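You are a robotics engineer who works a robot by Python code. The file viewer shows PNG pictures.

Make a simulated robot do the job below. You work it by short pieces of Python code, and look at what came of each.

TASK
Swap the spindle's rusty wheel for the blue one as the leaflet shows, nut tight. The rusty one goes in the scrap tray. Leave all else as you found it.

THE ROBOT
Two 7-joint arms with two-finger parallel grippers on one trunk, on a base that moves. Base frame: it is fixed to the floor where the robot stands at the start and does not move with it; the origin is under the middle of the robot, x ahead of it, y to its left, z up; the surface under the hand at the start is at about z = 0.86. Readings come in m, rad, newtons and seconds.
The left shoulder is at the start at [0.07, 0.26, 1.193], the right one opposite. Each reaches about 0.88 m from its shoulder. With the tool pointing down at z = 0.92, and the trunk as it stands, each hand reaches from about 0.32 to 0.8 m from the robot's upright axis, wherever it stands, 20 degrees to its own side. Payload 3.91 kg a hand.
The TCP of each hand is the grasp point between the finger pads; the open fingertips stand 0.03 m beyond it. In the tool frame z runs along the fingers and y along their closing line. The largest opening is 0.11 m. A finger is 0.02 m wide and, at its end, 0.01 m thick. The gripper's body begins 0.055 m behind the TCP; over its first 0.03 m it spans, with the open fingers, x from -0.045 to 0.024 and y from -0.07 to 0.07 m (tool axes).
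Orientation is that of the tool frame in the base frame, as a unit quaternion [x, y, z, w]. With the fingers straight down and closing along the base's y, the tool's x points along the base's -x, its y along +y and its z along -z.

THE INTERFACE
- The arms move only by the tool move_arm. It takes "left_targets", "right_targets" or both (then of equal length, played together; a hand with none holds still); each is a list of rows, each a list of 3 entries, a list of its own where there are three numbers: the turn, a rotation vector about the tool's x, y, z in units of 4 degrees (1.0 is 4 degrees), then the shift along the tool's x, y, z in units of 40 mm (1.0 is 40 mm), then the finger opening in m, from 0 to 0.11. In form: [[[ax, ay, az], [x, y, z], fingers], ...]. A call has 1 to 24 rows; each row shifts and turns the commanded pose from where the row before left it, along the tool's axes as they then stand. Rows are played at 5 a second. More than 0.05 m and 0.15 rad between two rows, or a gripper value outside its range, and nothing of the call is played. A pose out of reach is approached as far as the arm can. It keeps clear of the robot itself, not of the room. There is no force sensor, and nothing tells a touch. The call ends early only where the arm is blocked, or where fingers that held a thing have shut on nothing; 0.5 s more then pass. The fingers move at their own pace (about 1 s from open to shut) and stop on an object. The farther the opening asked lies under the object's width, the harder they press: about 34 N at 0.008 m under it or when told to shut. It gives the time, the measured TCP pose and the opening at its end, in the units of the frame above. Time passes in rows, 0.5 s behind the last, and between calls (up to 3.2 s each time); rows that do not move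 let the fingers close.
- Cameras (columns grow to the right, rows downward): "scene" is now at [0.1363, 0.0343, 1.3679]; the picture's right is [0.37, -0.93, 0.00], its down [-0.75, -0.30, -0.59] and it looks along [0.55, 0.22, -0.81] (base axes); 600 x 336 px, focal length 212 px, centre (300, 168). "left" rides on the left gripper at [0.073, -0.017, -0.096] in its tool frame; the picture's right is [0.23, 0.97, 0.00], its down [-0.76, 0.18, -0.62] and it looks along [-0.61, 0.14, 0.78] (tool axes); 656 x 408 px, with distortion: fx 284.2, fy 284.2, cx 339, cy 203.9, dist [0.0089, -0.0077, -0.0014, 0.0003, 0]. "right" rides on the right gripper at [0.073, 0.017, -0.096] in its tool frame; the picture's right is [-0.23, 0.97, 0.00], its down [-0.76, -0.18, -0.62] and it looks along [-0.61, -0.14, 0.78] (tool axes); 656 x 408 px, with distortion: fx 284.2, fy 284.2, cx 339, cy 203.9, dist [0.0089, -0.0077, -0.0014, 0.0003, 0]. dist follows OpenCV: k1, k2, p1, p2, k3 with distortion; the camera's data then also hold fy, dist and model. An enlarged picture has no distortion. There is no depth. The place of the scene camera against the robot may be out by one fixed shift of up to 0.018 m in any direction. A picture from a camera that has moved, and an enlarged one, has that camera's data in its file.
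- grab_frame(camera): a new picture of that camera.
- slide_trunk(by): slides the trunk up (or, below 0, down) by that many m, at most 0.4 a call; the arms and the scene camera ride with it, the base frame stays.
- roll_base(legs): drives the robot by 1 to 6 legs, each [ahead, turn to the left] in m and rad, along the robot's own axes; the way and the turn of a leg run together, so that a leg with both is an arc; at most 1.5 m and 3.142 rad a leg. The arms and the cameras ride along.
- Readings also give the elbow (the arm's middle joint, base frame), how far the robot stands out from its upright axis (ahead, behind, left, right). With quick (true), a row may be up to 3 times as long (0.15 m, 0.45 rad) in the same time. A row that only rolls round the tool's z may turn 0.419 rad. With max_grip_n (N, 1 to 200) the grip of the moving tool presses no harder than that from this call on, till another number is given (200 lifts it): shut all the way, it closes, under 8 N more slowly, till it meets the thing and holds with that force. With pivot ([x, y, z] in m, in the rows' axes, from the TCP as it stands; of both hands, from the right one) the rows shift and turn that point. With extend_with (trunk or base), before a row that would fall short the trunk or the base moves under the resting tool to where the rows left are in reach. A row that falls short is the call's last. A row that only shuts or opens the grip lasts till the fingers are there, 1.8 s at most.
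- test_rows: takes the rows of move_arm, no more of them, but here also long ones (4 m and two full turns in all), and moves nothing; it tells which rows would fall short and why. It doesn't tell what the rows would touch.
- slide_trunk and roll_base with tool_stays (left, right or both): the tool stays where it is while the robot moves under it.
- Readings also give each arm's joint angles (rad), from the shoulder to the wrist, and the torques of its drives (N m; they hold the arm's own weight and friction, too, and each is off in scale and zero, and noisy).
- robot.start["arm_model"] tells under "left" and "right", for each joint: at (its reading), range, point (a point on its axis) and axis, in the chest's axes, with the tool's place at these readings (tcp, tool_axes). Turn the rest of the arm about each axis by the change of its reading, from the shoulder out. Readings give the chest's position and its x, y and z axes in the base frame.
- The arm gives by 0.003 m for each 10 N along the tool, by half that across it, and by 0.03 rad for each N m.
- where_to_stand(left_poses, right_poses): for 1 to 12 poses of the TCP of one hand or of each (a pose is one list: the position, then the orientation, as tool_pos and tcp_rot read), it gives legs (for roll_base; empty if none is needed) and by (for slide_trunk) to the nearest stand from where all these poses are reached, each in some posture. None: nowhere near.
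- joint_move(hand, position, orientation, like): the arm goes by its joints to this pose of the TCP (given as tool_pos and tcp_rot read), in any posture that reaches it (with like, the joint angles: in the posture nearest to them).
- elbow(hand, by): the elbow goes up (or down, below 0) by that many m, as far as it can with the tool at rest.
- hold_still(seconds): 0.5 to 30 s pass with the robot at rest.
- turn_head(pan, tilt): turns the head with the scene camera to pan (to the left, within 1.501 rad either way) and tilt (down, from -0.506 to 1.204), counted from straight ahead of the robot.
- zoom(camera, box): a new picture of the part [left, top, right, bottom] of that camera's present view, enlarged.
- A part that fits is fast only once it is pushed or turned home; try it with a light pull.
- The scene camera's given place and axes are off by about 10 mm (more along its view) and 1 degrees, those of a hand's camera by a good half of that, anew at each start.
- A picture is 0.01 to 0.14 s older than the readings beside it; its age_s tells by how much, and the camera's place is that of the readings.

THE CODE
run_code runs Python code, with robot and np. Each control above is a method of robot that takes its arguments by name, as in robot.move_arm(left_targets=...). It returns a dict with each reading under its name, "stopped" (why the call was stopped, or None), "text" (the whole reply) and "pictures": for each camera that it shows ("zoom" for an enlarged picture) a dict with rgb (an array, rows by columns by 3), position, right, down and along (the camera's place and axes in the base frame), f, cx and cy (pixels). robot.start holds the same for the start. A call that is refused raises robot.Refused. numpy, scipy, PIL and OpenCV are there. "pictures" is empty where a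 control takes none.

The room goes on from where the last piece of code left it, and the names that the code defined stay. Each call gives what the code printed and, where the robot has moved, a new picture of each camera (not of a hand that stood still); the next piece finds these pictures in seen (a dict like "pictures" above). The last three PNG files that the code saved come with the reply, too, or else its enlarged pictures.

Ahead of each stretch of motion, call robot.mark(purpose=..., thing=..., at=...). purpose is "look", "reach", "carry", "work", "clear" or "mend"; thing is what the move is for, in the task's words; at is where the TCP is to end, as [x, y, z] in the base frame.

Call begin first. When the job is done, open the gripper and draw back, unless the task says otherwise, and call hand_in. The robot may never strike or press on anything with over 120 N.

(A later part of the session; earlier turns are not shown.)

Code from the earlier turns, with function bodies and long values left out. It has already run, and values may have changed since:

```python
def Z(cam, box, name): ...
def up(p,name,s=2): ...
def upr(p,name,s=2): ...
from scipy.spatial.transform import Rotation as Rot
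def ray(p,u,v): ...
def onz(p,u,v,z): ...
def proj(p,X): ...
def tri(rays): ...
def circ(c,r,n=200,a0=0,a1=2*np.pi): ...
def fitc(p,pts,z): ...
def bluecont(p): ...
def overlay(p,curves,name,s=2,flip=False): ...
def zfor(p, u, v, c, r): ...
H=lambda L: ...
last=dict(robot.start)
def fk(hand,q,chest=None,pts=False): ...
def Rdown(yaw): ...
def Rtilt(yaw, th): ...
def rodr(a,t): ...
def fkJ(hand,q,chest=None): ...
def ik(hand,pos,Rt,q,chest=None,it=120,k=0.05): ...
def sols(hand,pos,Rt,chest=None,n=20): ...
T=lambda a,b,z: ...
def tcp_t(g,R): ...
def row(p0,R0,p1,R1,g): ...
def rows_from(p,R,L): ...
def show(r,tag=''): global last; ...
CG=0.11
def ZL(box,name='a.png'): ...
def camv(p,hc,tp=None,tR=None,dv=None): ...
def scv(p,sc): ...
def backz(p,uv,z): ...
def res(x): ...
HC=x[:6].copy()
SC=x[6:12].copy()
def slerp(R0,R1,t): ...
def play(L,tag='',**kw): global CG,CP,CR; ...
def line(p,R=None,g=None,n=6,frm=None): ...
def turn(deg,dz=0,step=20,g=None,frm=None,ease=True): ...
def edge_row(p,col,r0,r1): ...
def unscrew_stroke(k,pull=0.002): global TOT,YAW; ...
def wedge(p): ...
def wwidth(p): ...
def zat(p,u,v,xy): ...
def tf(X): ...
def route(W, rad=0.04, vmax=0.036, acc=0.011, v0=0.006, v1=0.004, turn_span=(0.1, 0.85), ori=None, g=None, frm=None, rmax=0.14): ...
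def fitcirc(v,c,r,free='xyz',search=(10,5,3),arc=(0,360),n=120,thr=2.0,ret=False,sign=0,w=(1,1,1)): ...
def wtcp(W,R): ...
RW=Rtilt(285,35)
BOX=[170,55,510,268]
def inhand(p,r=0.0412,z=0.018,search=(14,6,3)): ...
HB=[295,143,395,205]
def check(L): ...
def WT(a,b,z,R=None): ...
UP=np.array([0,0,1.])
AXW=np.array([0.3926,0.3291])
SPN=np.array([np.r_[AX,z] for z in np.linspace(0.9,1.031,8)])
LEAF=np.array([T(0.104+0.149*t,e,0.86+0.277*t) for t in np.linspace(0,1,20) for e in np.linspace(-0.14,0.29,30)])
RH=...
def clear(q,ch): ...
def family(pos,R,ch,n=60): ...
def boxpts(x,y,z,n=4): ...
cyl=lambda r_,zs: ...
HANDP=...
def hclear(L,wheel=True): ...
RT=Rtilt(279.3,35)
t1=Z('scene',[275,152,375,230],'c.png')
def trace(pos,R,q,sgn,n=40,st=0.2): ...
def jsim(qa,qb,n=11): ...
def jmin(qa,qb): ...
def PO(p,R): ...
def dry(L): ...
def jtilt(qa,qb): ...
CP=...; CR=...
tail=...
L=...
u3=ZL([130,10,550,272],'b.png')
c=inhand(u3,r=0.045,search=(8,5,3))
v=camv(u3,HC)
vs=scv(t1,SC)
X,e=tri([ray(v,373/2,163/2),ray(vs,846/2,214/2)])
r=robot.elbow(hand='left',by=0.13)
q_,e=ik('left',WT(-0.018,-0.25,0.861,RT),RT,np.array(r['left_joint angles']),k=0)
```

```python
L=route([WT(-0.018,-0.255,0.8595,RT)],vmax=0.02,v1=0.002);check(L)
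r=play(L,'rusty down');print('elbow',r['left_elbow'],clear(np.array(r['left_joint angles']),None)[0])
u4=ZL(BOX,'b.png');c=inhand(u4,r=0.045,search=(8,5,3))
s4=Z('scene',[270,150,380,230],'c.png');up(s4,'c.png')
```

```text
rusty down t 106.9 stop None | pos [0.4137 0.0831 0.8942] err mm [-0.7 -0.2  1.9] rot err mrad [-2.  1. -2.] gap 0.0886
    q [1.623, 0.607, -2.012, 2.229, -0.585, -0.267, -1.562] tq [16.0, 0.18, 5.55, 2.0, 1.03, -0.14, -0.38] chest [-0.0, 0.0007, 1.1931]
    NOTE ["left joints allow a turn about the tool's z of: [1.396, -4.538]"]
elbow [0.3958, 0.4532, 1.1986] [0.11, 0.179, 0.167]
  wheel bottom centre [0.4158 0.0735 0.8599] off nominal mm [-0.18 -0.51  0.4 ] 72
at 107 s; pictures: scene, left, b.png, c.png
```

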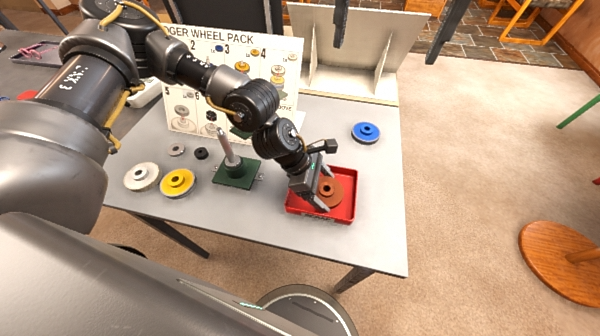

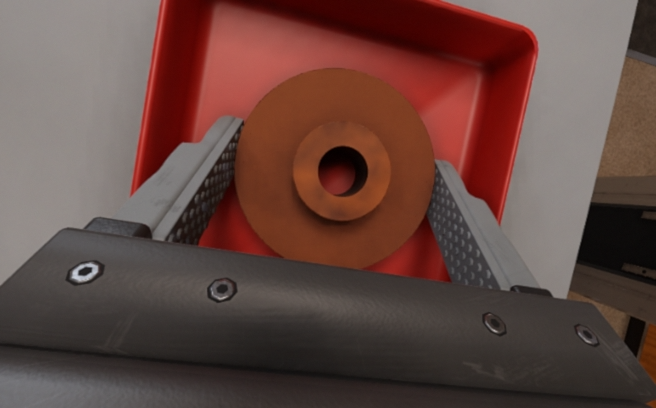

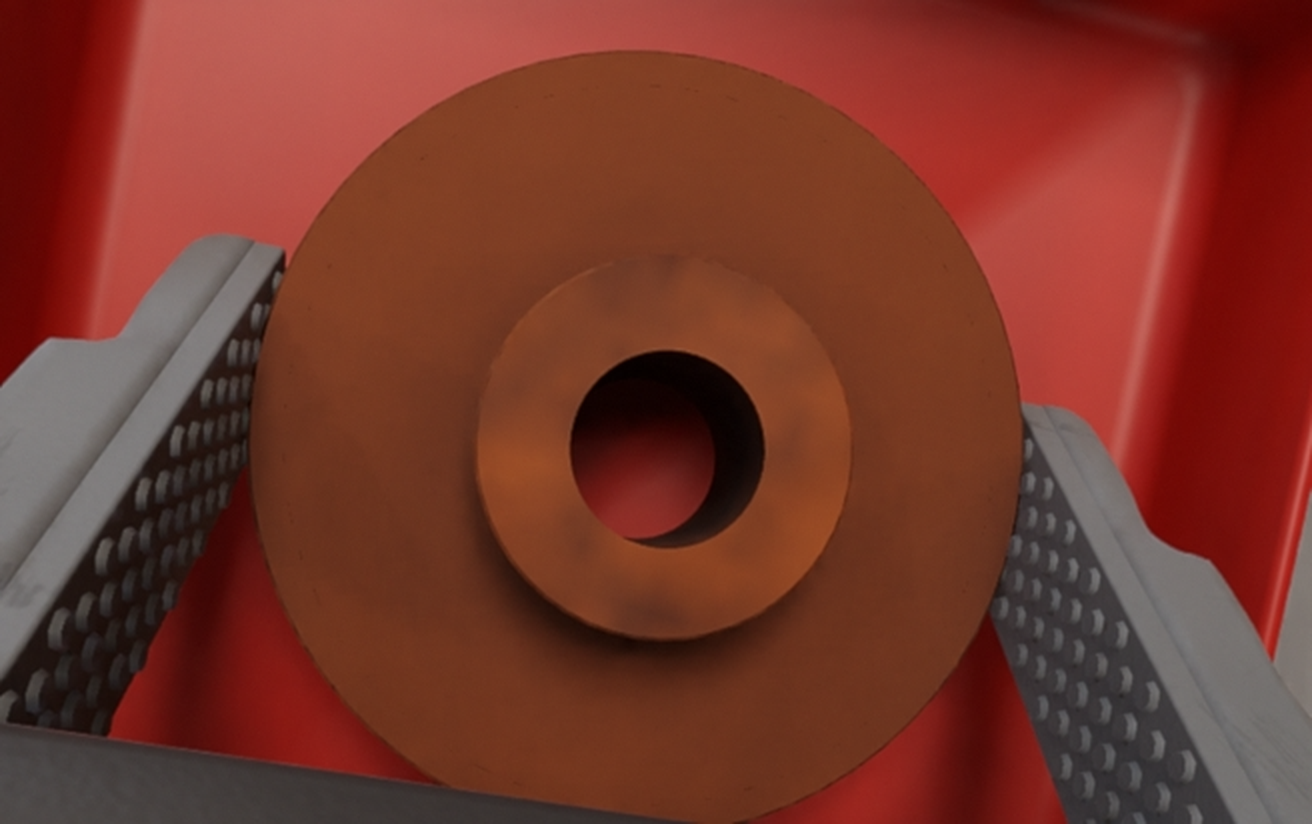

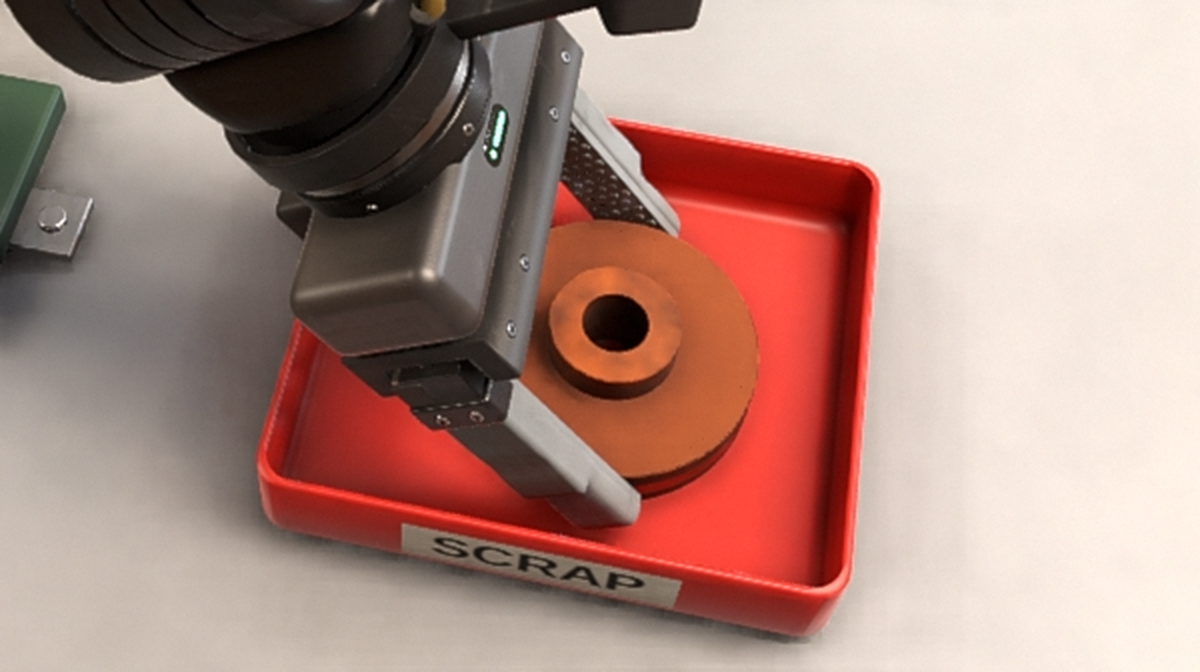

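```python
def aclear(L):
    q=np.array(last['left_joint angles']);o=[]
    for p,R,g in L:
        q,e=ik('left',p,R,q,k=0,it=10);c_,P=clear(q,None);PP=p+HANDP@R.T
        o.append(np.r_[P[3],c_,[np.linalg.norm(PP[:,None]-O[None],axis=2).min() for O in (SPN,LEAF,RH)],q[[0,1,2]]])
    print('elbow | arm axis: spindle leaf rhand | hand: spindle leaf rhand | q1-3');print(np.array(o).round(3))
np.set_printoptions(linewidth=160)
for yb in (305,318):
    RB=Rtilt(yb,35);BLUE=np.array([0.668,0.016,0.8575])
    L=route([CP+0.065*UP,wtcp(BLUE+0.065*UP,RB),wtcp(BLUE+0.03*UP,RB)],rad=[[0.03,0.05],[0.06,0.03]],ori=lambda t:slerp(RT,RB,t),turn_span=(0.15,0.8),g=lambda t:0.099 if t<0.15 else 0.11)
    aclear(L)
```

```text
elbow | arm axis: spindle leaf rhand | hand: spindle leaf rhand | q1-3
[[ 0.396  0.454  1.205  0.118  0.182  0.161  0.069  0.093  0.11   1.646  0.609 -2.006]
 [ 0.395  0.455  1.222  0.138  0.192  0.149  0.082  0.101  0.095  1.697  0.612 -1.99 ]
 [ 0.393  0.453  1.244  0.159  0.196  0.13   0.099  0.105  0.073  1.762  0.606 -1.966]
 [ 0.398  0.442  1.25   0.174  0.18   0.116  0.116  0.094  0.057  1.776  0.575 -1.954]
 [ 0.406  0.429  1.249  0.181  0.164  0.108  0.13   0.081  0.048  1.77   0.535 -1.949]
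 [ 0.413  0.414  1.249  0.189  0.15   0.097  0.146  0.071  0.042  1.764  0.491 -1.943]
 [ 0.42   0.396  1.247  0.196  0.141  0.086  0.165  0.068  0.037  1.756  0.442 -1.939]
 [ 0.427  0.378  1.245  0.202  0.135  0.08   0.186  0.072  0.046  1.746  0.39  -1.935]
 [ 0.433  0.36   1.242  0.205  0.13   0.084  0.206  0.07   0.061  1.734  0.34  -1.935]
 [ 0.438  0.345  1.236  0.199  0.123  0.097  0.221  0.064  0.077  1.716  0.299 -1.942]
 [ 0.441  0.333  1.227  0.192  0.117  0.105  0.229  0.057  0.094  1.691  0.269 -1.952]
 [ 0.442  0.329  1.218  0.185  0.112  0.112  0.229  0.052  0.106  1.669  0.258 -1.961]
 [ 0.443  0.329  1.214  0.182  0.11   0.116  0.228  0.05   0.112  1.657  0.255 -1.965]]
elbow | arm axis: spindle leaf rhand | hand: spindle leaf rhand | q1-3
[[ 0.396  0.454  1.205  0.118  0.182  0.161  0.069  0.093  0.11   1.646  0.609 -2.006]
 [ 0.395  0.455  1.222  0.138  0.192  0.149  0.082  0.101  0.095  1.697  0.612 -1.991]
 [ 0.394  0.453  1.244  0.159  0.197  0.13   0.099  0.105  0.073  1.762  0.606 -1.967]
 [ 0.399  0.441  1.25   0.175  0.183  0.114  0.115  0.094  0.056  1.777  0.571 -1.955]
 [ 0.407  0.425  1.251  0.183  0.169  0.103  0.13   0.083  0.045  1.775  0.525 -1.951]
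 [ 0.415  0.407  1.252  0.191  0.16   0.092  0.146  0.075  0.039  1.772  0.473 -1.947]
 [ 0.423  0.387  1.252  0.201  0.153  0.073  0.165  0.072  0.037  1.768  0.414 -1.943]
 [ 0.43   0.365  1.251  0.209  0.15   0.06   0.188  0.073  0.048  1.761  0.354 -1.94 ]
 [ 0.436  0.346  1.248  0.209  0.149  0.061  0.208  0.079  0.059  1.75   0.303 -1.939]
 [ 0.439  0.333  1.241  0.204  0.146  0.075  0.222  0.087  0.073  1.731  0.268 -1.945]
 [ 0.442  0.323  1.232  0.196  0.141  0.085  0.23   0.082  0.087  1.705  0.242 -1.954]
 [ 0.444  0.32   1.223  0.19   0.136  0.093  0.229  0.079  0.099  1.683  0.232 -1.964]
 [ 0.444  0.319  1.219  0.186  0.134  0.098  0.228  0.077  0.105  1.671  0.23  -1.968]]
at 107 s; pictures: none, as the robot has not moved
```

```python
RB=Rtilt(312,35)
robot.mark(purpose='clear',thing='rusty wheel',at=CP.tolist())
r=play([(CP,CR,0.099)],'rusty released')
L=route([CP+0.065*UP,wtcp(BLUE+0.065*UP,RB),wtcp(BLUE+0.028*UP,RB)],rad=[[0.03,0.05],[0.06,0.03]],ori=lambda t:slerp(RT,RB,t),turn_span=(0.15,0.8),g=lambda t:0.099 if t<0.15 else 0.11,vmax=0.03)
Rr=Rot.from_quat(r['right_tcp_rot']).as_matrix();n=len(L);t=np.clip(np.arange(n+1)/7,0,1);t=t*t*(3-2*t)
RR=[[[0,0,0],(Rr.T@np.array([0,-0.12,0.0])*d/0.04).tolist(),0.11] for d in np.diff(t)]
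tx=robot.test_rows(left_targets=rows_from(CP,CR,L),right_targets=RR)['text'];print(tx);assert 'every row is in reach' in tx
robot.mark(purpose='reach',thing='blue wheel',at=wtcp(BLUE,RB).tolist())
r=play(L,'over blue',right_targets=RR);print('elbow',r['left_elbow'],clear(np.array(r['left_joint angles']),None)[0],r['right_tool_pos']);RH[:,1]-=0.12
b1=ZL(BOX,'b.png');v=camv(b1,HC)
c0=fitc(v,bluecont(b1)[::5]+0.5,0.8755);print(c0)
print(fitcirc(v,np.r_[c0[0],0.8755],0.0412))
```

```text
rusty released t 107.7 stop None | pos [0.4137 0.083  0.8942] err mm [-0.7 -0.3  1.9] rot err mrad [-7. -1. -0.] gap 0.0994
    q [1.62, 0.611, -2.011, 2.229, -0.579, -0.267, -1.567] tq [15.38, 0.26, 4.58, 1.36, 0.61, -0.12, -0.37] chest [-0.0001, 0.0007, 1.193]
    NOTE ["left joints allow a turn about the tool's z of: [1.396, -4.538]"]
every row is in reach
over blue t 110.9 stop None | pos [0.6613 0.0235 0.9184] err mm [-0.4  0.5  0.1] rot err mrad [-2.  1.  2.] gap 0.1098
    q [1.653, 0.248, -1.951, 1.421, -0.653, -0.082, -1.213] tq [22.48, -0.12, 6.77, -1.71, 1.18, -0.29, -0.27] chest [0.0009, 0.0007, 1.1941]
    NOTE ["left joints allow a turn about the tool's z of: [2.094, -4.887]", "right joints allow a turn about the tool's z of: [6.283, -0.175]"]
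elbow [0.4467, 0.3264, 1.2143] [0.182, 0.122, 0.108] [0.4549, -0.0782, 1.2491]
(array([0.6112, 0.0012]), np.float64(0.02744999540331178), np.float64(0.01728885433038123))
(array([ 0.6095, -0.001 ,  0.8736]), 0.0412, 11)
at 111 s; pictures: scene, right, left, b.png
```

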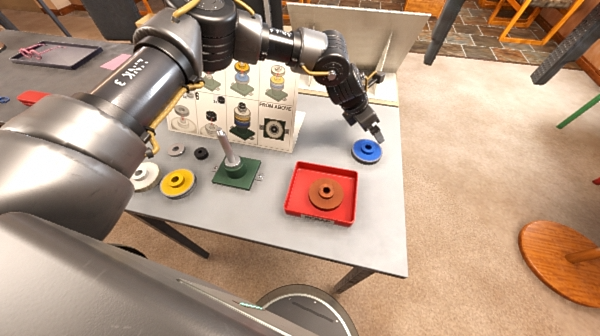

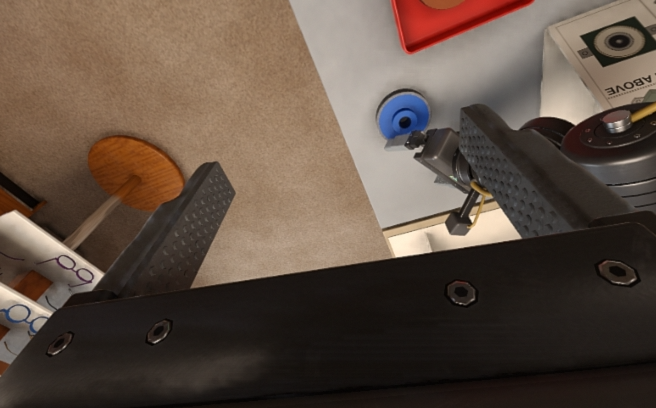

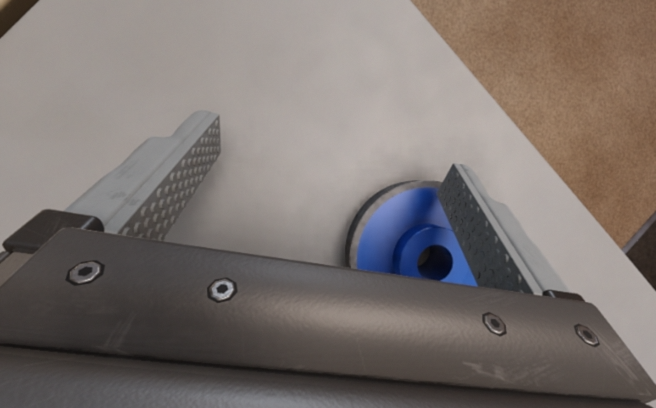

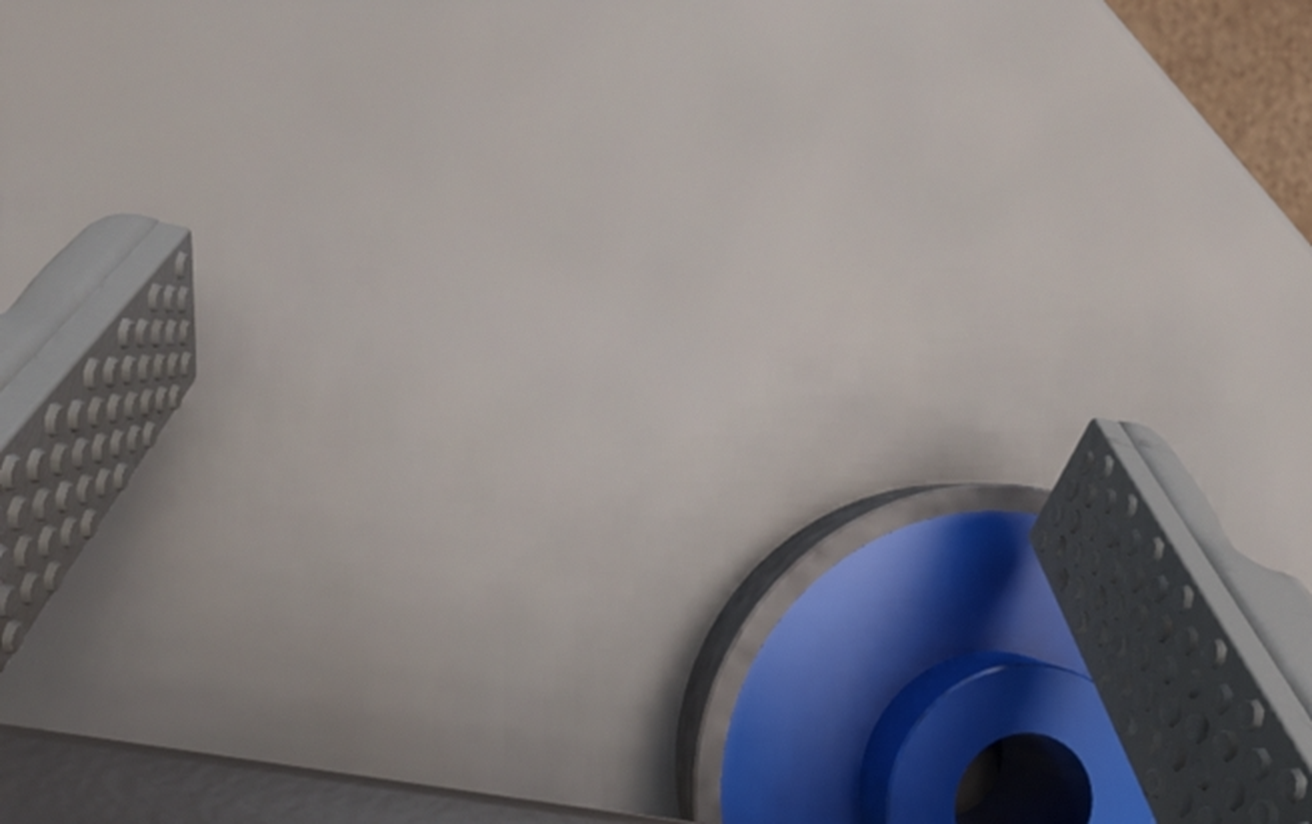

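```python
b2=ZL([320,170,520,295],'b.png');v=camv(b2,HC)
X=onz(camv(b1,HC),1023/2,795/2,0.8875);print(X)
cB=fitcirc(v,np.r_[X[:2],0.8755],0.0412,search=(14,8,4,3));print(cB)
print('bore',fitcirc(v,np.r_[X[:2],cB[0][2]+0.012],0.0103,'xy'))
overlay(v,[circ(cB[0],0.0412,90),circ(cB[0]+0.012*UP,0.0103,40)],'b.png')
s4=Z('scene',[325,105,410,172],'c.png');overlay(scv(s4,SC),[circ(cB[0],0.0412,60)],'c.png')
t2=Z('scene',[275,152,375,230],'a.png')
overlay(scv(t2,SC),[np.array([T(a,b,z) for a in np.linspace(-0.095,0.053,30) for b in (-0.164,-0.33)]+[T(a,b,z) for b in np.linspace(-0.33,-0.164,30) for a in (-0.095,0.053)]) for z in (0.888,0.858)],'a.png')
for sy in (1,-1): print('finger corner',CP+CR@np.array([-0.0095,sy*0.06,0.03]))
```

```text
[0.5981 0.001  0.8875]
(array([0.5967, 0.0017, 0.8768]), 0.0412, 35)
bore (array([0.5974, 0.0019, 0.8888]), 0.0103, 57)
finger corner [ 0.6234 -0.0241  0.8883]
finger corner [0.7126 0.0561 0.8883]
at 111 s; pictures: b.png, c.png, a.png
```

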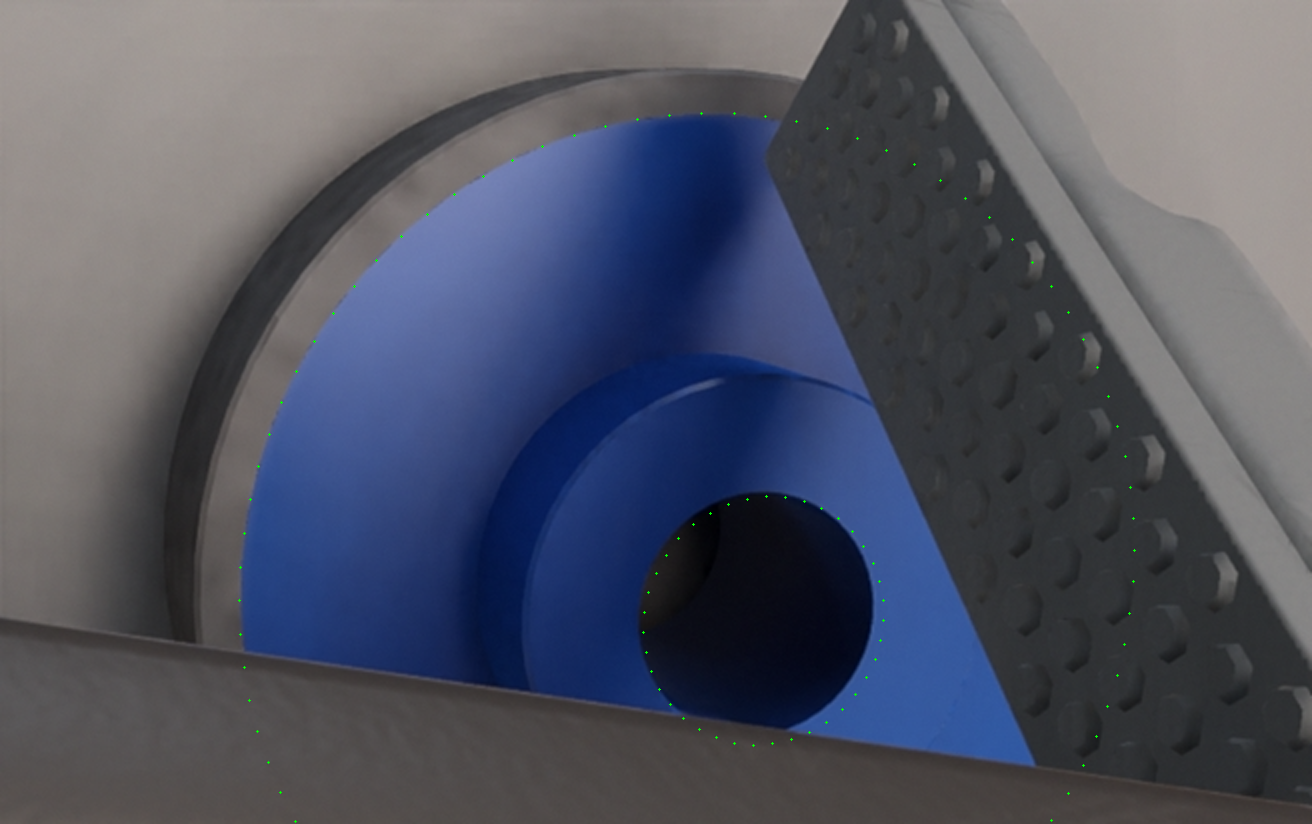

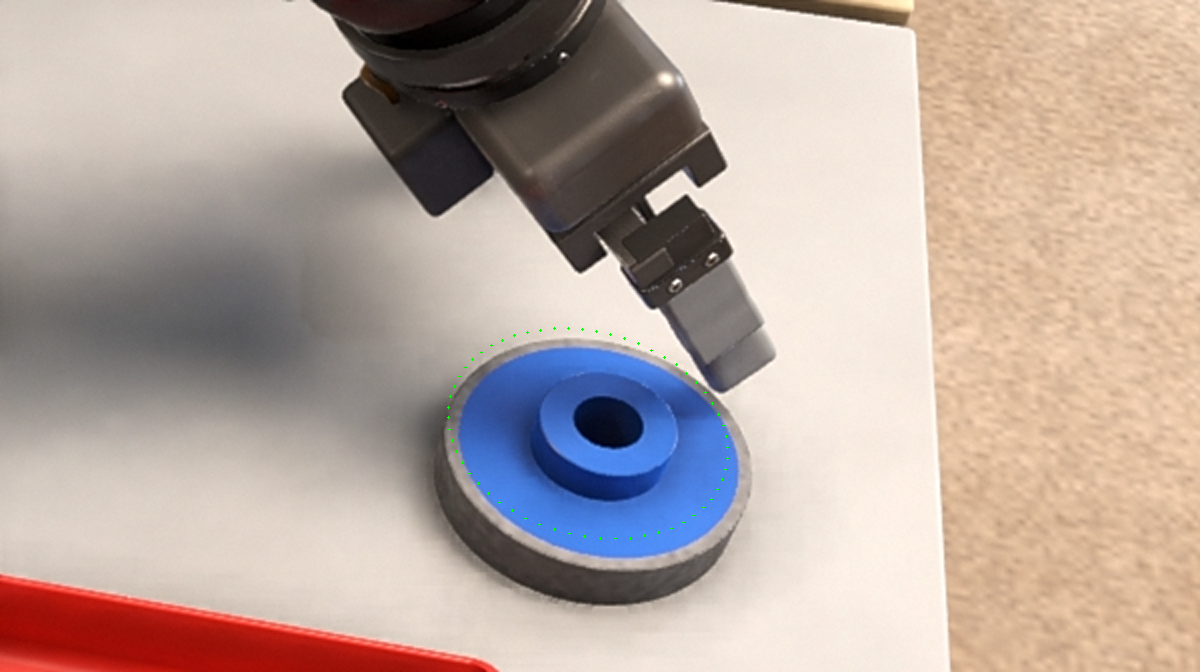

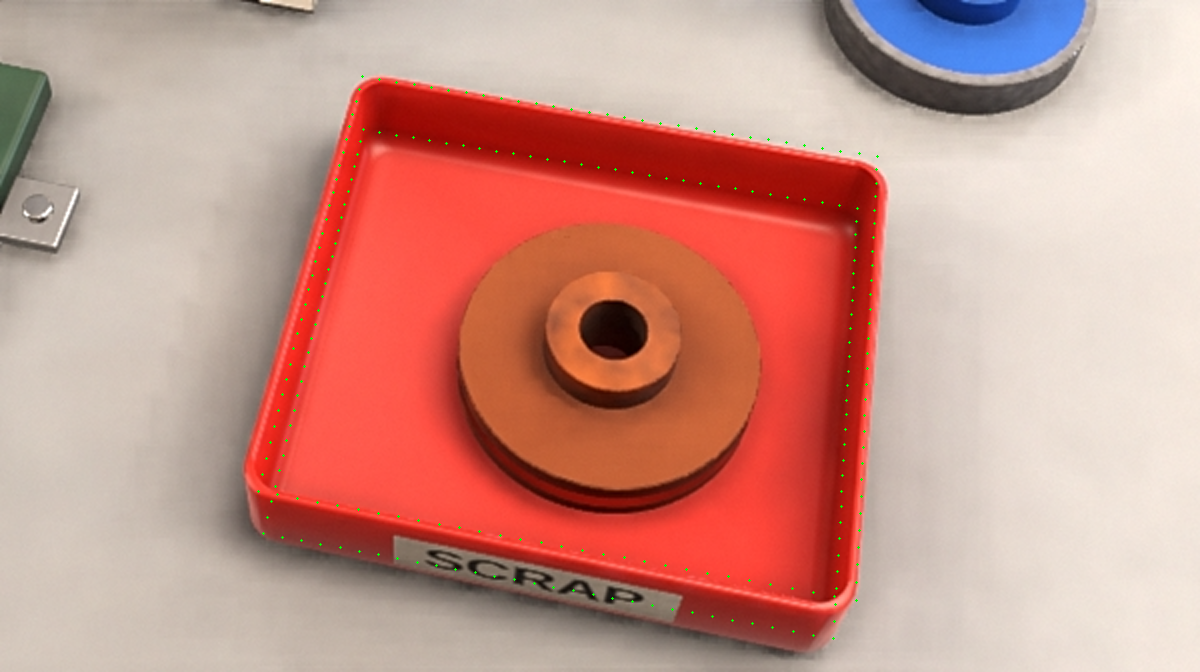

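```python
BLUE=np.array([0.5968,0.0018,0.8585])
robot.mark(purpose='reach',thing='blue wheel',at=wtcp(BLUE,RB).tolist())
e_=wtcp(BLUE+0.022*UP,RB)
L=route([CP+0.014*UP+[-0.01,0,0],e_+0.02*UP,e_],rad=0.03,vmax=0.025);check(L)
r=play(L,'over blue 2')
b3=ZL(BOX,'b.png');cB=fitcirc(camv(b3,HC),BLUE+0.018*UP,0.0412,search=(14,8,4,3));print(cB)
```

```text
over blue 2 t 113.0 stop None | pos [0.5915 0.009  0.9144] err mm [1.  0.2 1.1] rot err mrad [-0. -0.  2.] gap 0.1098
    q [1.667, 0.279, -1.951, 1.702, -0.684, -0.278, -1.056] tq [21.0, 0.85, 6.86, -1.53, 1.05, -0.23, -0.34] chest [0.0008, 0.0007, 1.1941]
    NOTE ["left joints allow a turn about the tool's z of: [2.269, -4.363]"]
(array([0.5952, 0.0005, 0.8737]), 0.0412, 121)
at 113 s; pictures: scene, left, b.png
```

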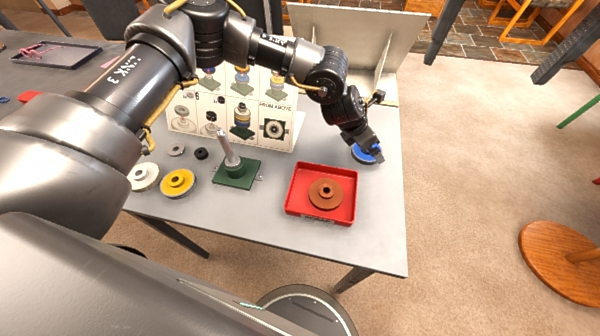

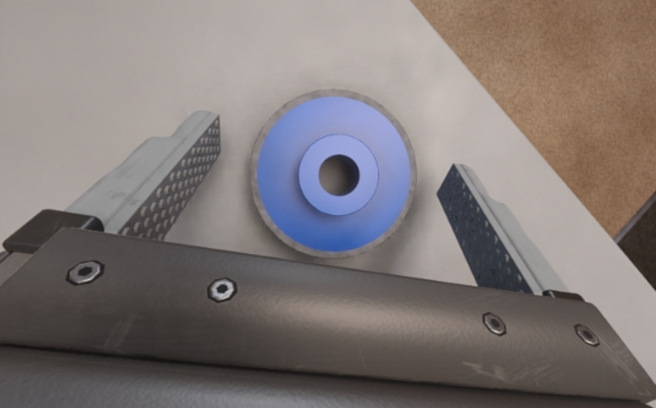

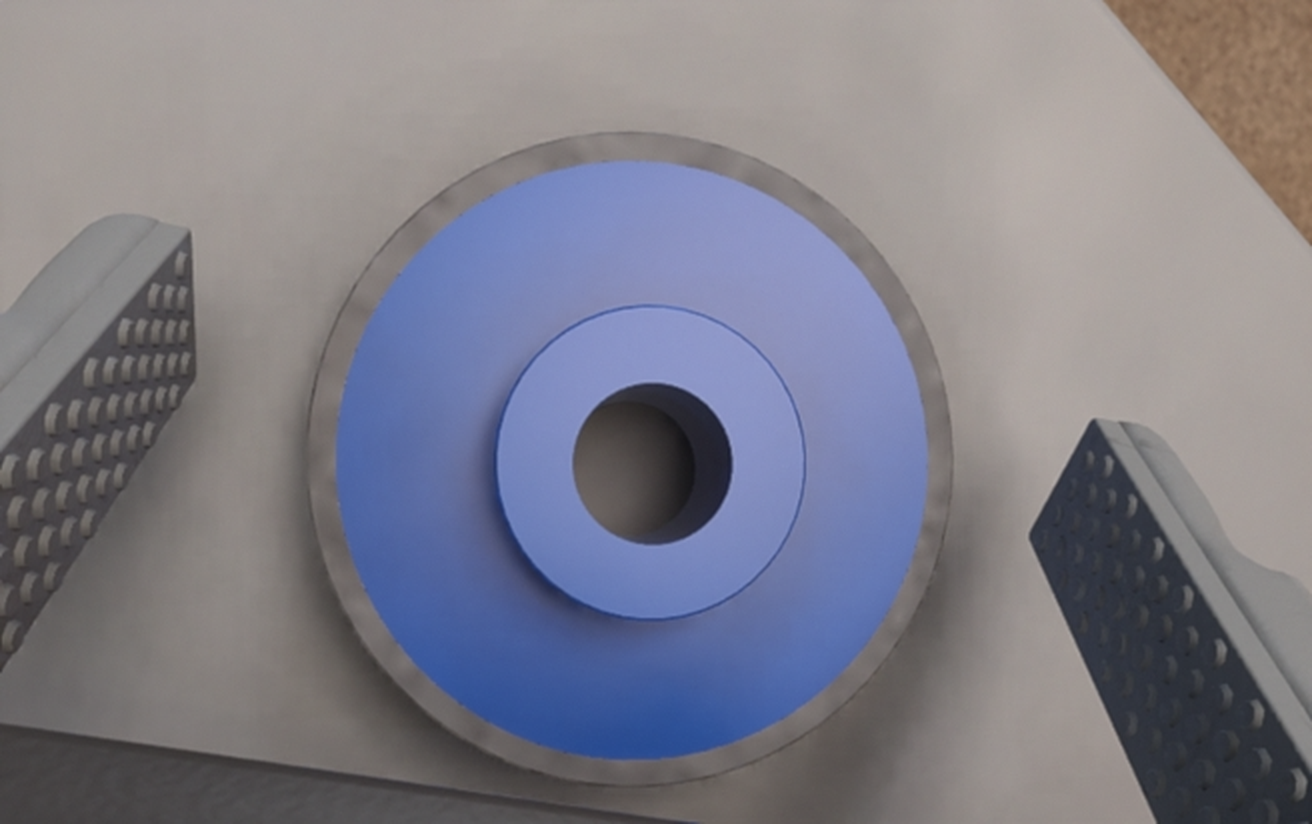

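```python
BLUE=np.array([0.5954,0.0006,0.8566]);tgt=wtcp(BLUE,RB)
r=play(line(tgt,n=4)+[(tgt,CR,CG),(tgt,CR,0.0)],'grip blue')
b4=ZL(BOX,'b.png');c=inhand(b4,search=(10,5,3))
L=route([CP+0.09*UP,WT(0.03,-0.21,1.01),WT(0.0,-0.08,1.06),WT(0,0,1.06),wtcp(np.r_[AXW,1.038],RW)],rad=[[0.05,0.06],[0.06,0.06],[0.04,0.03],[0.03,0.018]],ori=lambda t:slerp(RB,RW,t),turn_span=(0.3,0.85),vmax=0.032)
hclear(L);aclear(L);print(len(L),dry(L+[(wtcp(np.r_[AXW,0.917],RW),RW,0)]))
```

```text
grip blue t 115.1 stop None | pos [0.5886 0.0068 0.8903] err mm [-0.5 -0.8  0.9] rot err mrad [-0. -0.  2.] gap 0.0892
    q [1.62, 0.271, -1.965, 1.682, -0.653, -0.309, -1.087] tq [21.13, 0.5, 6.6, -0.88, 1.03, -0.1, -0.41] chest [0.0008, 0.0007, 1.1941]
    NOTE ["left joints allow a turn about the tool's z of: [2.094, -4.538]"]
  wheel bottom centre [0.5955 0.0001 0.856 ] off nominal mm [ 0.06 -0.46 -0.63] 121
ex ey z | hand: spindle leaf rhand | wheel: spindle leaf
[[ 0.147 -0.356  0.868  0.195  0.1    0.116  0.342  0.174]
 [ 0.147 -0.356  0.89   0.2    0.1    0.1    0.341  0.173]
 [ 0.145 -0.354  0.92   0.207  0.101  0.082  0.337  0.169]
 [ 0.135 -0.34   0.946  0.206  0.097  0.08   0.321  0.156]
 [ 0.119 -0.319  0.962  0.195  0.093  0.089  0.296  0.138]
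 [ 0.101 -0.295  0.973  0.179  0.087  0.086  0.268  0.121]
 [ 0.082 -0.272  0.983  0.161  0.088  0.087  0.24   0.11 ]
 [ 0.064 -0.249  0.993  0.148  0.088  0.096  0.212  0.104]
 [ 0.047 -0.224  1.003  0.134  0.084  0.107  0.184  0.103]
 [ 0.034 -0.198  1.014  0.117  0.085  0.125  0.156  0.107]
 [ 0.023 -0.17   1.025  0.1    0.093  0.145  0.127  0.113]
 [ 0.015 -0.142  1.036  0.084  0.103  0.169  0.098  0.122]
 [ 0.008 -0.113  1.047  0.075  0.114  0.195  0.071  0.134]
 [ 0.003 -0.084  1.056  0.076  0.123  0.224  0.047  0.143]
 [ 0.    -0.053  1.06   0.079  0.126  0.254  0.03   0.147]
 [ 0.    -0.027  1.06   0.066  0.126  0.28   0.029  0.147]
 [ 0.    -0.008  1.056  0.061  0.124  0.299  0.033  0.145]
 [ 0.     0.     1.045  0.057  0.119  0.307  0.033  0.14 ]
 [ 0.     0.     1.038  0.056  0.116  0.308  0.03   0.136]]
elbow | arm axis: spindle leaf rhand | hand: spindle leaf rhand | q1-3
[[ 0.443  0.335  1.207  0.175  0.16   0.168  0.195  0.1    0.116  1.638  0.274 -1.958]
 [ 0.441  0.337  1.223  0.189  0.166  0.155  0.2    0.1    0.1    1.678  0.279 -1.939]
 [ 0.438  0.342  1.245  0.206  0.173  0.142  0.207  0.101  0.082  1.736  0.293 -1.914]
 [ 0.431  0.356  1.265  0.223  0.177  0.138  0.206  0.097  0.08   1.79   0.333 -1.894]
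 [ 0.422  0.377  1.279  0.232  0.179  0.146  0.195  0.093  0.089  1.833  0.389 -1.883]
 [ 0.411  0.399  1.288  0.235  0.185  0.161  0.179  0.087  0.086  1.866  0.452 -1.879]
 [ 0.398  0.425  1.295  0.22   0.193  0.176  0.161  0.088  0.087  1.897  0.524 -1.874]
 [ 0.382  0.451  1.3    0.203  0.204  0.191  0.148  0.088  0.096  1.927  0.603 -1.868]
 [ 0.362  0.479  1.304  0.186  0.217  0.209  0.134  0.084  0.107  1.959  0.69  -1.861]
 [ 0.337  0.508  1.304  0.172  0.229  0.232  0.117  0.085  0.125  1.992  0.787 -1.854]
 [ 0.309  0.536  1.302  0.163  0.239  0.258  0.1    0.093  0.145  2.028  0.888 -1.848]
 [ 0.279  0.56   1.298  0.159  0.246  0.285  0.084  0.103  0.169  2.068  0.988 -1.845]
 [ 0.25   0.581  1.292  0.162  0.254  0.313  0.075  0.114  0.195  2.113  1.082 -1.842]
 [ 0.221  0.597  1.284  0.169  0.26   0.342  0.076  0.123  0.224  2.158  1.17  -1.842]
 [ 0.195  0.611  1.273  0.176  0.262  0.373  0.079  0.126  0.254  2.194  1.252 -1.848]
 [ 0.175  0.619  1.262  0.183  0.262  0.399  0.066  0.126  0.28   2.219  1.317 -1.854]
 [ 0.161  0.625  1.253  0.186  0.26   0.419  0.061  0.124  0.299  2.227  1.363 -1.863]
 [ 0.156  0.627  1.246  0.18   0.255  0.427  0.057  0.119  0.307  2.212  1.385 -1.878]
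 [ 0.155  0.628  1.243  0.174  0.251  0.428  0.056  0.116  0.308  2.197  1.389 -1.888]]
19 every row is in reach
at 115 s; pictures: scene, left, b.png
```

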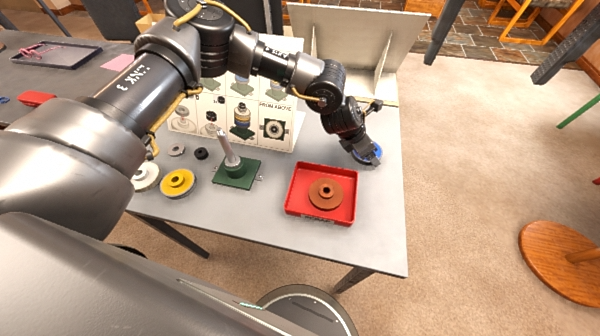

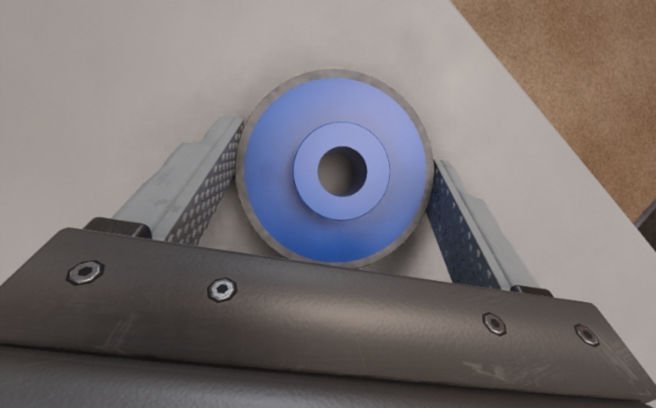

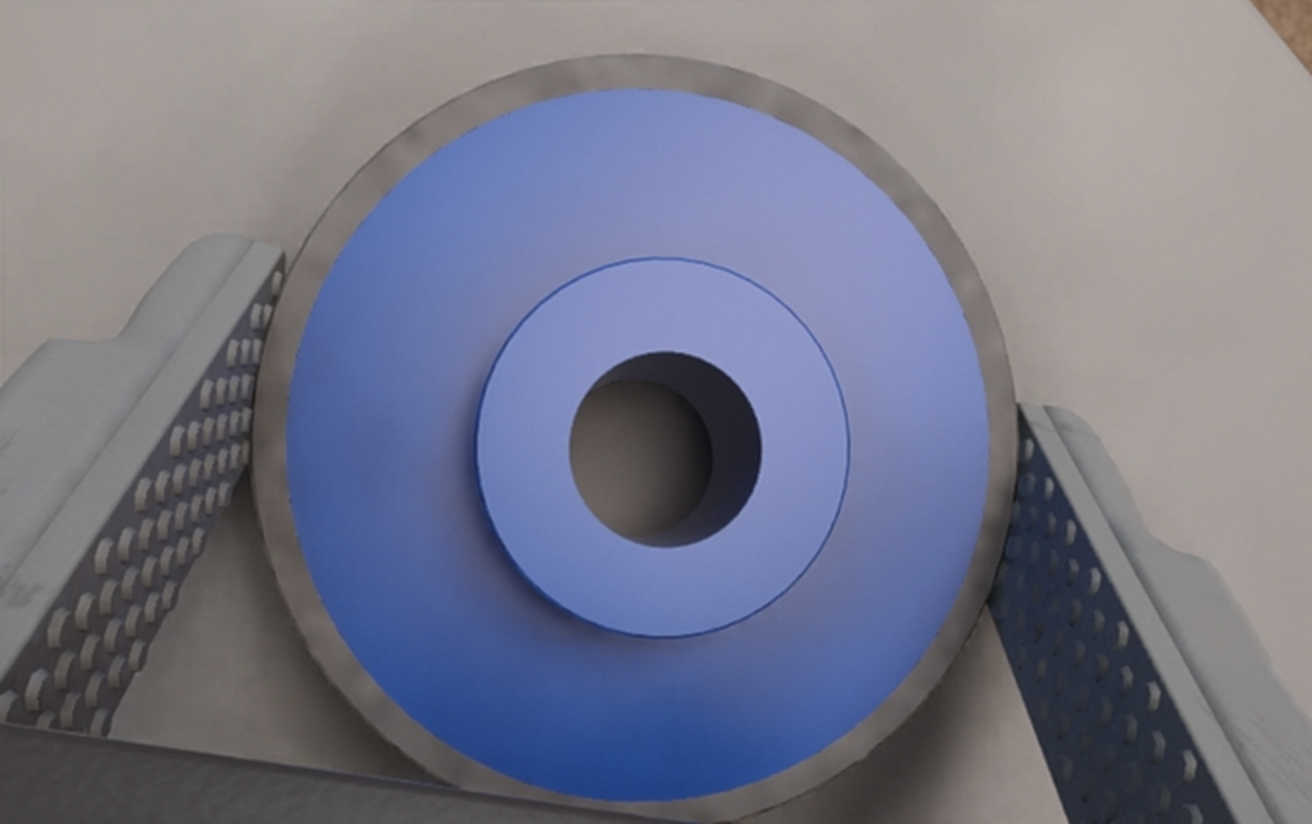

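```python
robot.mark(purpose='carry',thing='blue wheel',at=wtcp(np.r_[AXW,0.917],RW).tolist())
r=play(L+[L[-1]],'blue over stud')
def sight():
    a=ZL(BOX,'b.png');c=inhand(a,search=(8,5,3))
    b=ZL(HB,'a.png');v=camv(b,HC)
    bt=fitcirc(v,c+0.03*UP,0.0103,'xy',search=(8,5,3))
    best=max((fitcirc(v,np.r_[AXW+d,1.031],0.005,'xy',search=(10,5,3),thr=0.7) for d in [(i,j) for i in (-.0015,0,.0015) for j in (-.0015,0,.0015)]),key=lambda k:k[2])
    overlay(v,[circ(best[0],0.005,40),circ(c,0.0103,60),circ(bt[0],0.0103,60)],'a.png')
    print('  bore top',bt,'stud',best,'stud-wheel mm',((best[0]-c)*1000).round(2));return c,best[0]
c,st=sight()
```

```text
blue over stud t 119.4 stop None | pos [0.39   0.3375 1.0712] err mm [-0.2 -0.7  0.4] rot err mrad [-2. -0. -2.] gap 0.0892
    q [2.187, 1.389, -1.871, 2.288, -1.112, 0.485, -1.78] tq [9.84, -7.28, 6.66, -2.99, 1.55, 0.07, -0.36] chest [0.0011, 0.001, 1.1937]
    NOTE ["left joints allow a turn about the tool's z of: [1.222, -4.712]"]
  wheel bottom centre [0.3924 0.3287 1.0373] off nominal mm [-0.17 -0.39 -0.69] 121
  bore top (array([0.3924, 0.3287, 1.0673]), 0.0103, 118) stud (array([0.3925, 0.3285, 1.031 ]), 0.005, 121) stud-wheel mm [ 0.1  -0.18 -6.31]
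at 119 s; pictures: scene, left, b.png, a.png
```

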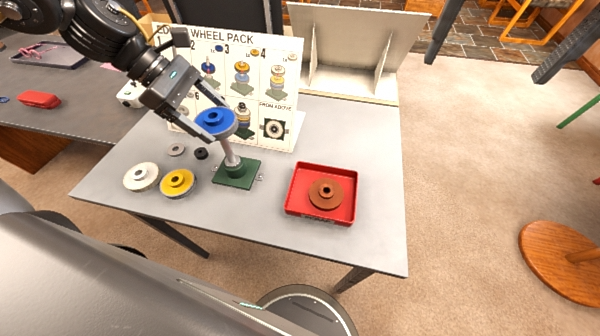

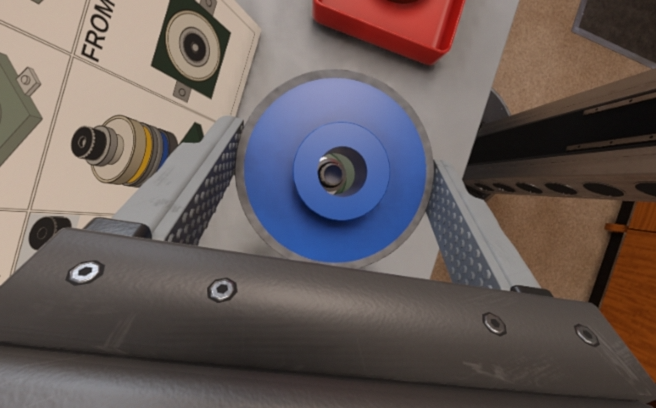

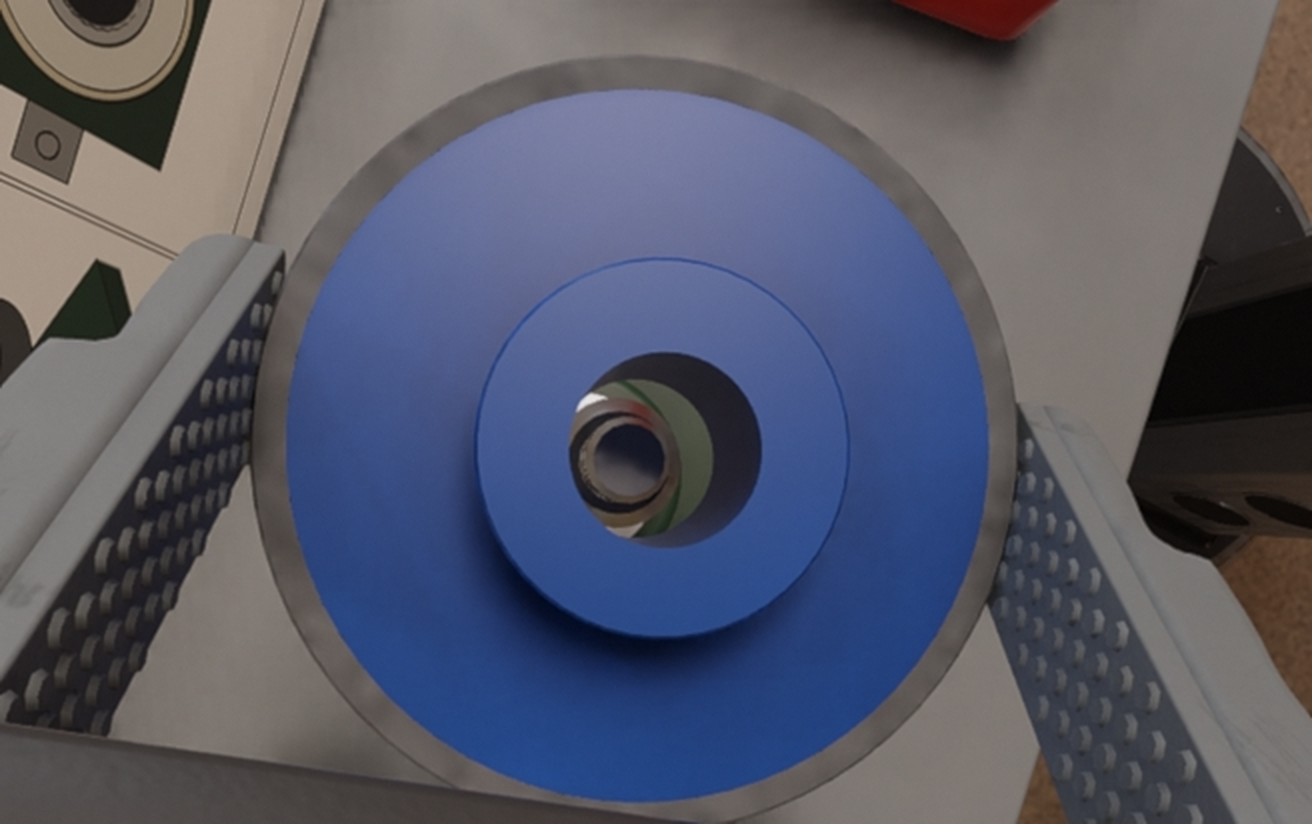

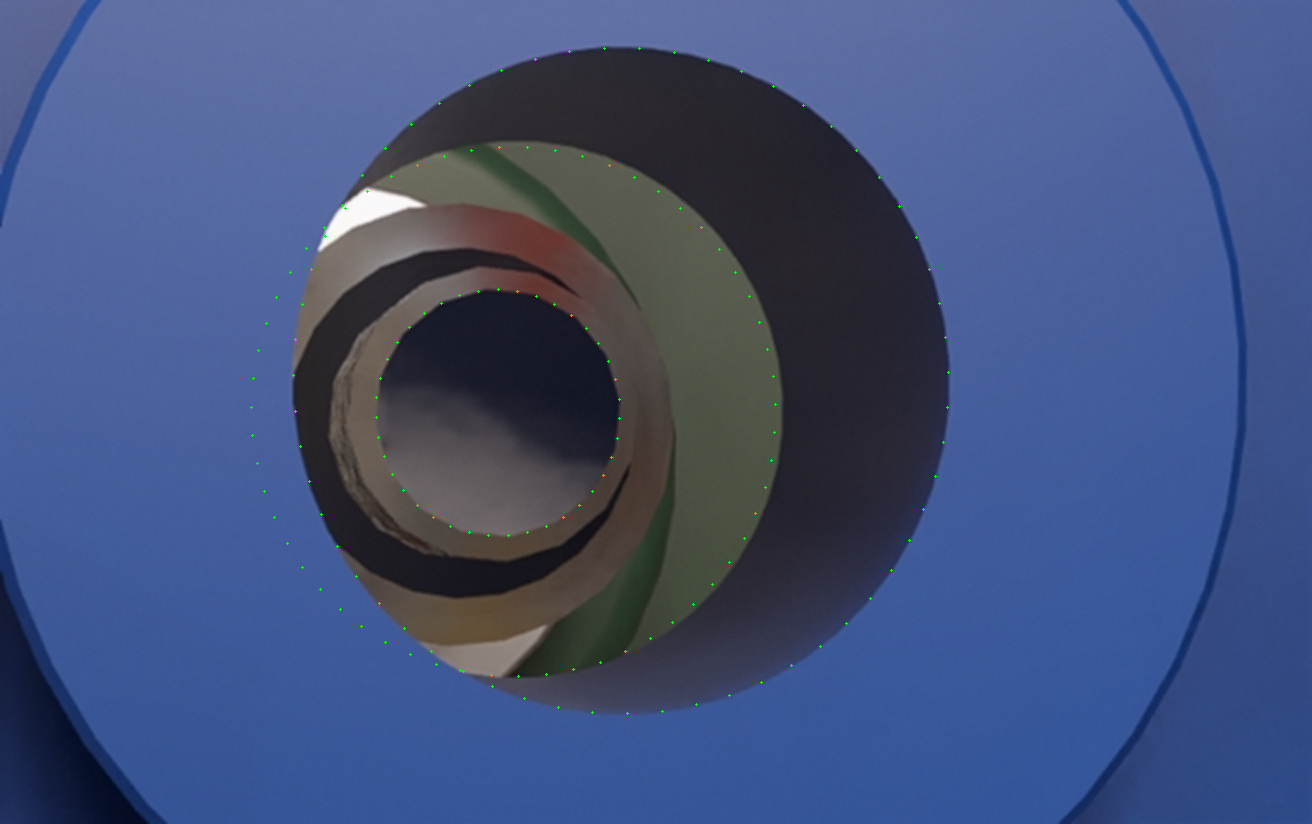

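```python
def slide_on(c,st,zb,name):
    off=CP-c;p=np.r_[st[:2],1.003]+off
    r=play(route([p],vmax=0.008,acc=0.004,v0=0.003,v1=0.005),name+' entered')
    assert r['stopped'] is None and r['left_tool_pos'][2]-CP[2]<0.004
    p=np.r_[p[:2],zb+off[2]]
    r=play(route([p],vmax=0.012,acc=0.004,v0=0.005,v1=0.002),name+' seated')
    a=ZL(BOX,'b.png');inhand(a,search=(8,5,3));return r
r=slide_on(c,st,0.9160,'blue')
s4=Z('scene',[180,120,290,195],'c.png');up(s4,'c.png')
```

```text
blue entered t 120.8 stop None | pos [0.3906 0.3377 1.0367] err mm [ 0.3 -0.3  0.2] rot err mrad [-4. -3. -1.] gap 0.0892
    q [2.094, 1.405, -1.906, 2.297, -1.051, 0.4, -1.833] tq [9.72, -7.07, 6.89, -1.92, 1.39, 0.22, -0.3] chest [0.0012, 0.0009, 1.1937]
    NOTE ["left joints allow a turn about the tool's z of: [1.047, -4.712]"]
blue seated t 123.2 stop None | pos [0.3901 0.338  0.9494] err mm [-0.2 -0.  -0.1] rot err mrad [ 0. -2. -3.] gap 0.0892
    q [1.89, 1.395, -2.047, 2.257, -0.857, 0.209, -1.995] tq [10.96, -3.79, 6.94, 0.95, 1.35, 0.42, -0.3] chest [0.0007, 0.0007, 1.1953]
    NOTE ["left joints allow a turn about the tool's z of: [0.873, -4.887]"]
  wheel bottom centre [0.3925 0.3285 0.916 ] off nominal mm [-0.18 -0.39 -0.66] 95
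at 123 s; pictures: scene, left, b.png, c.png
```

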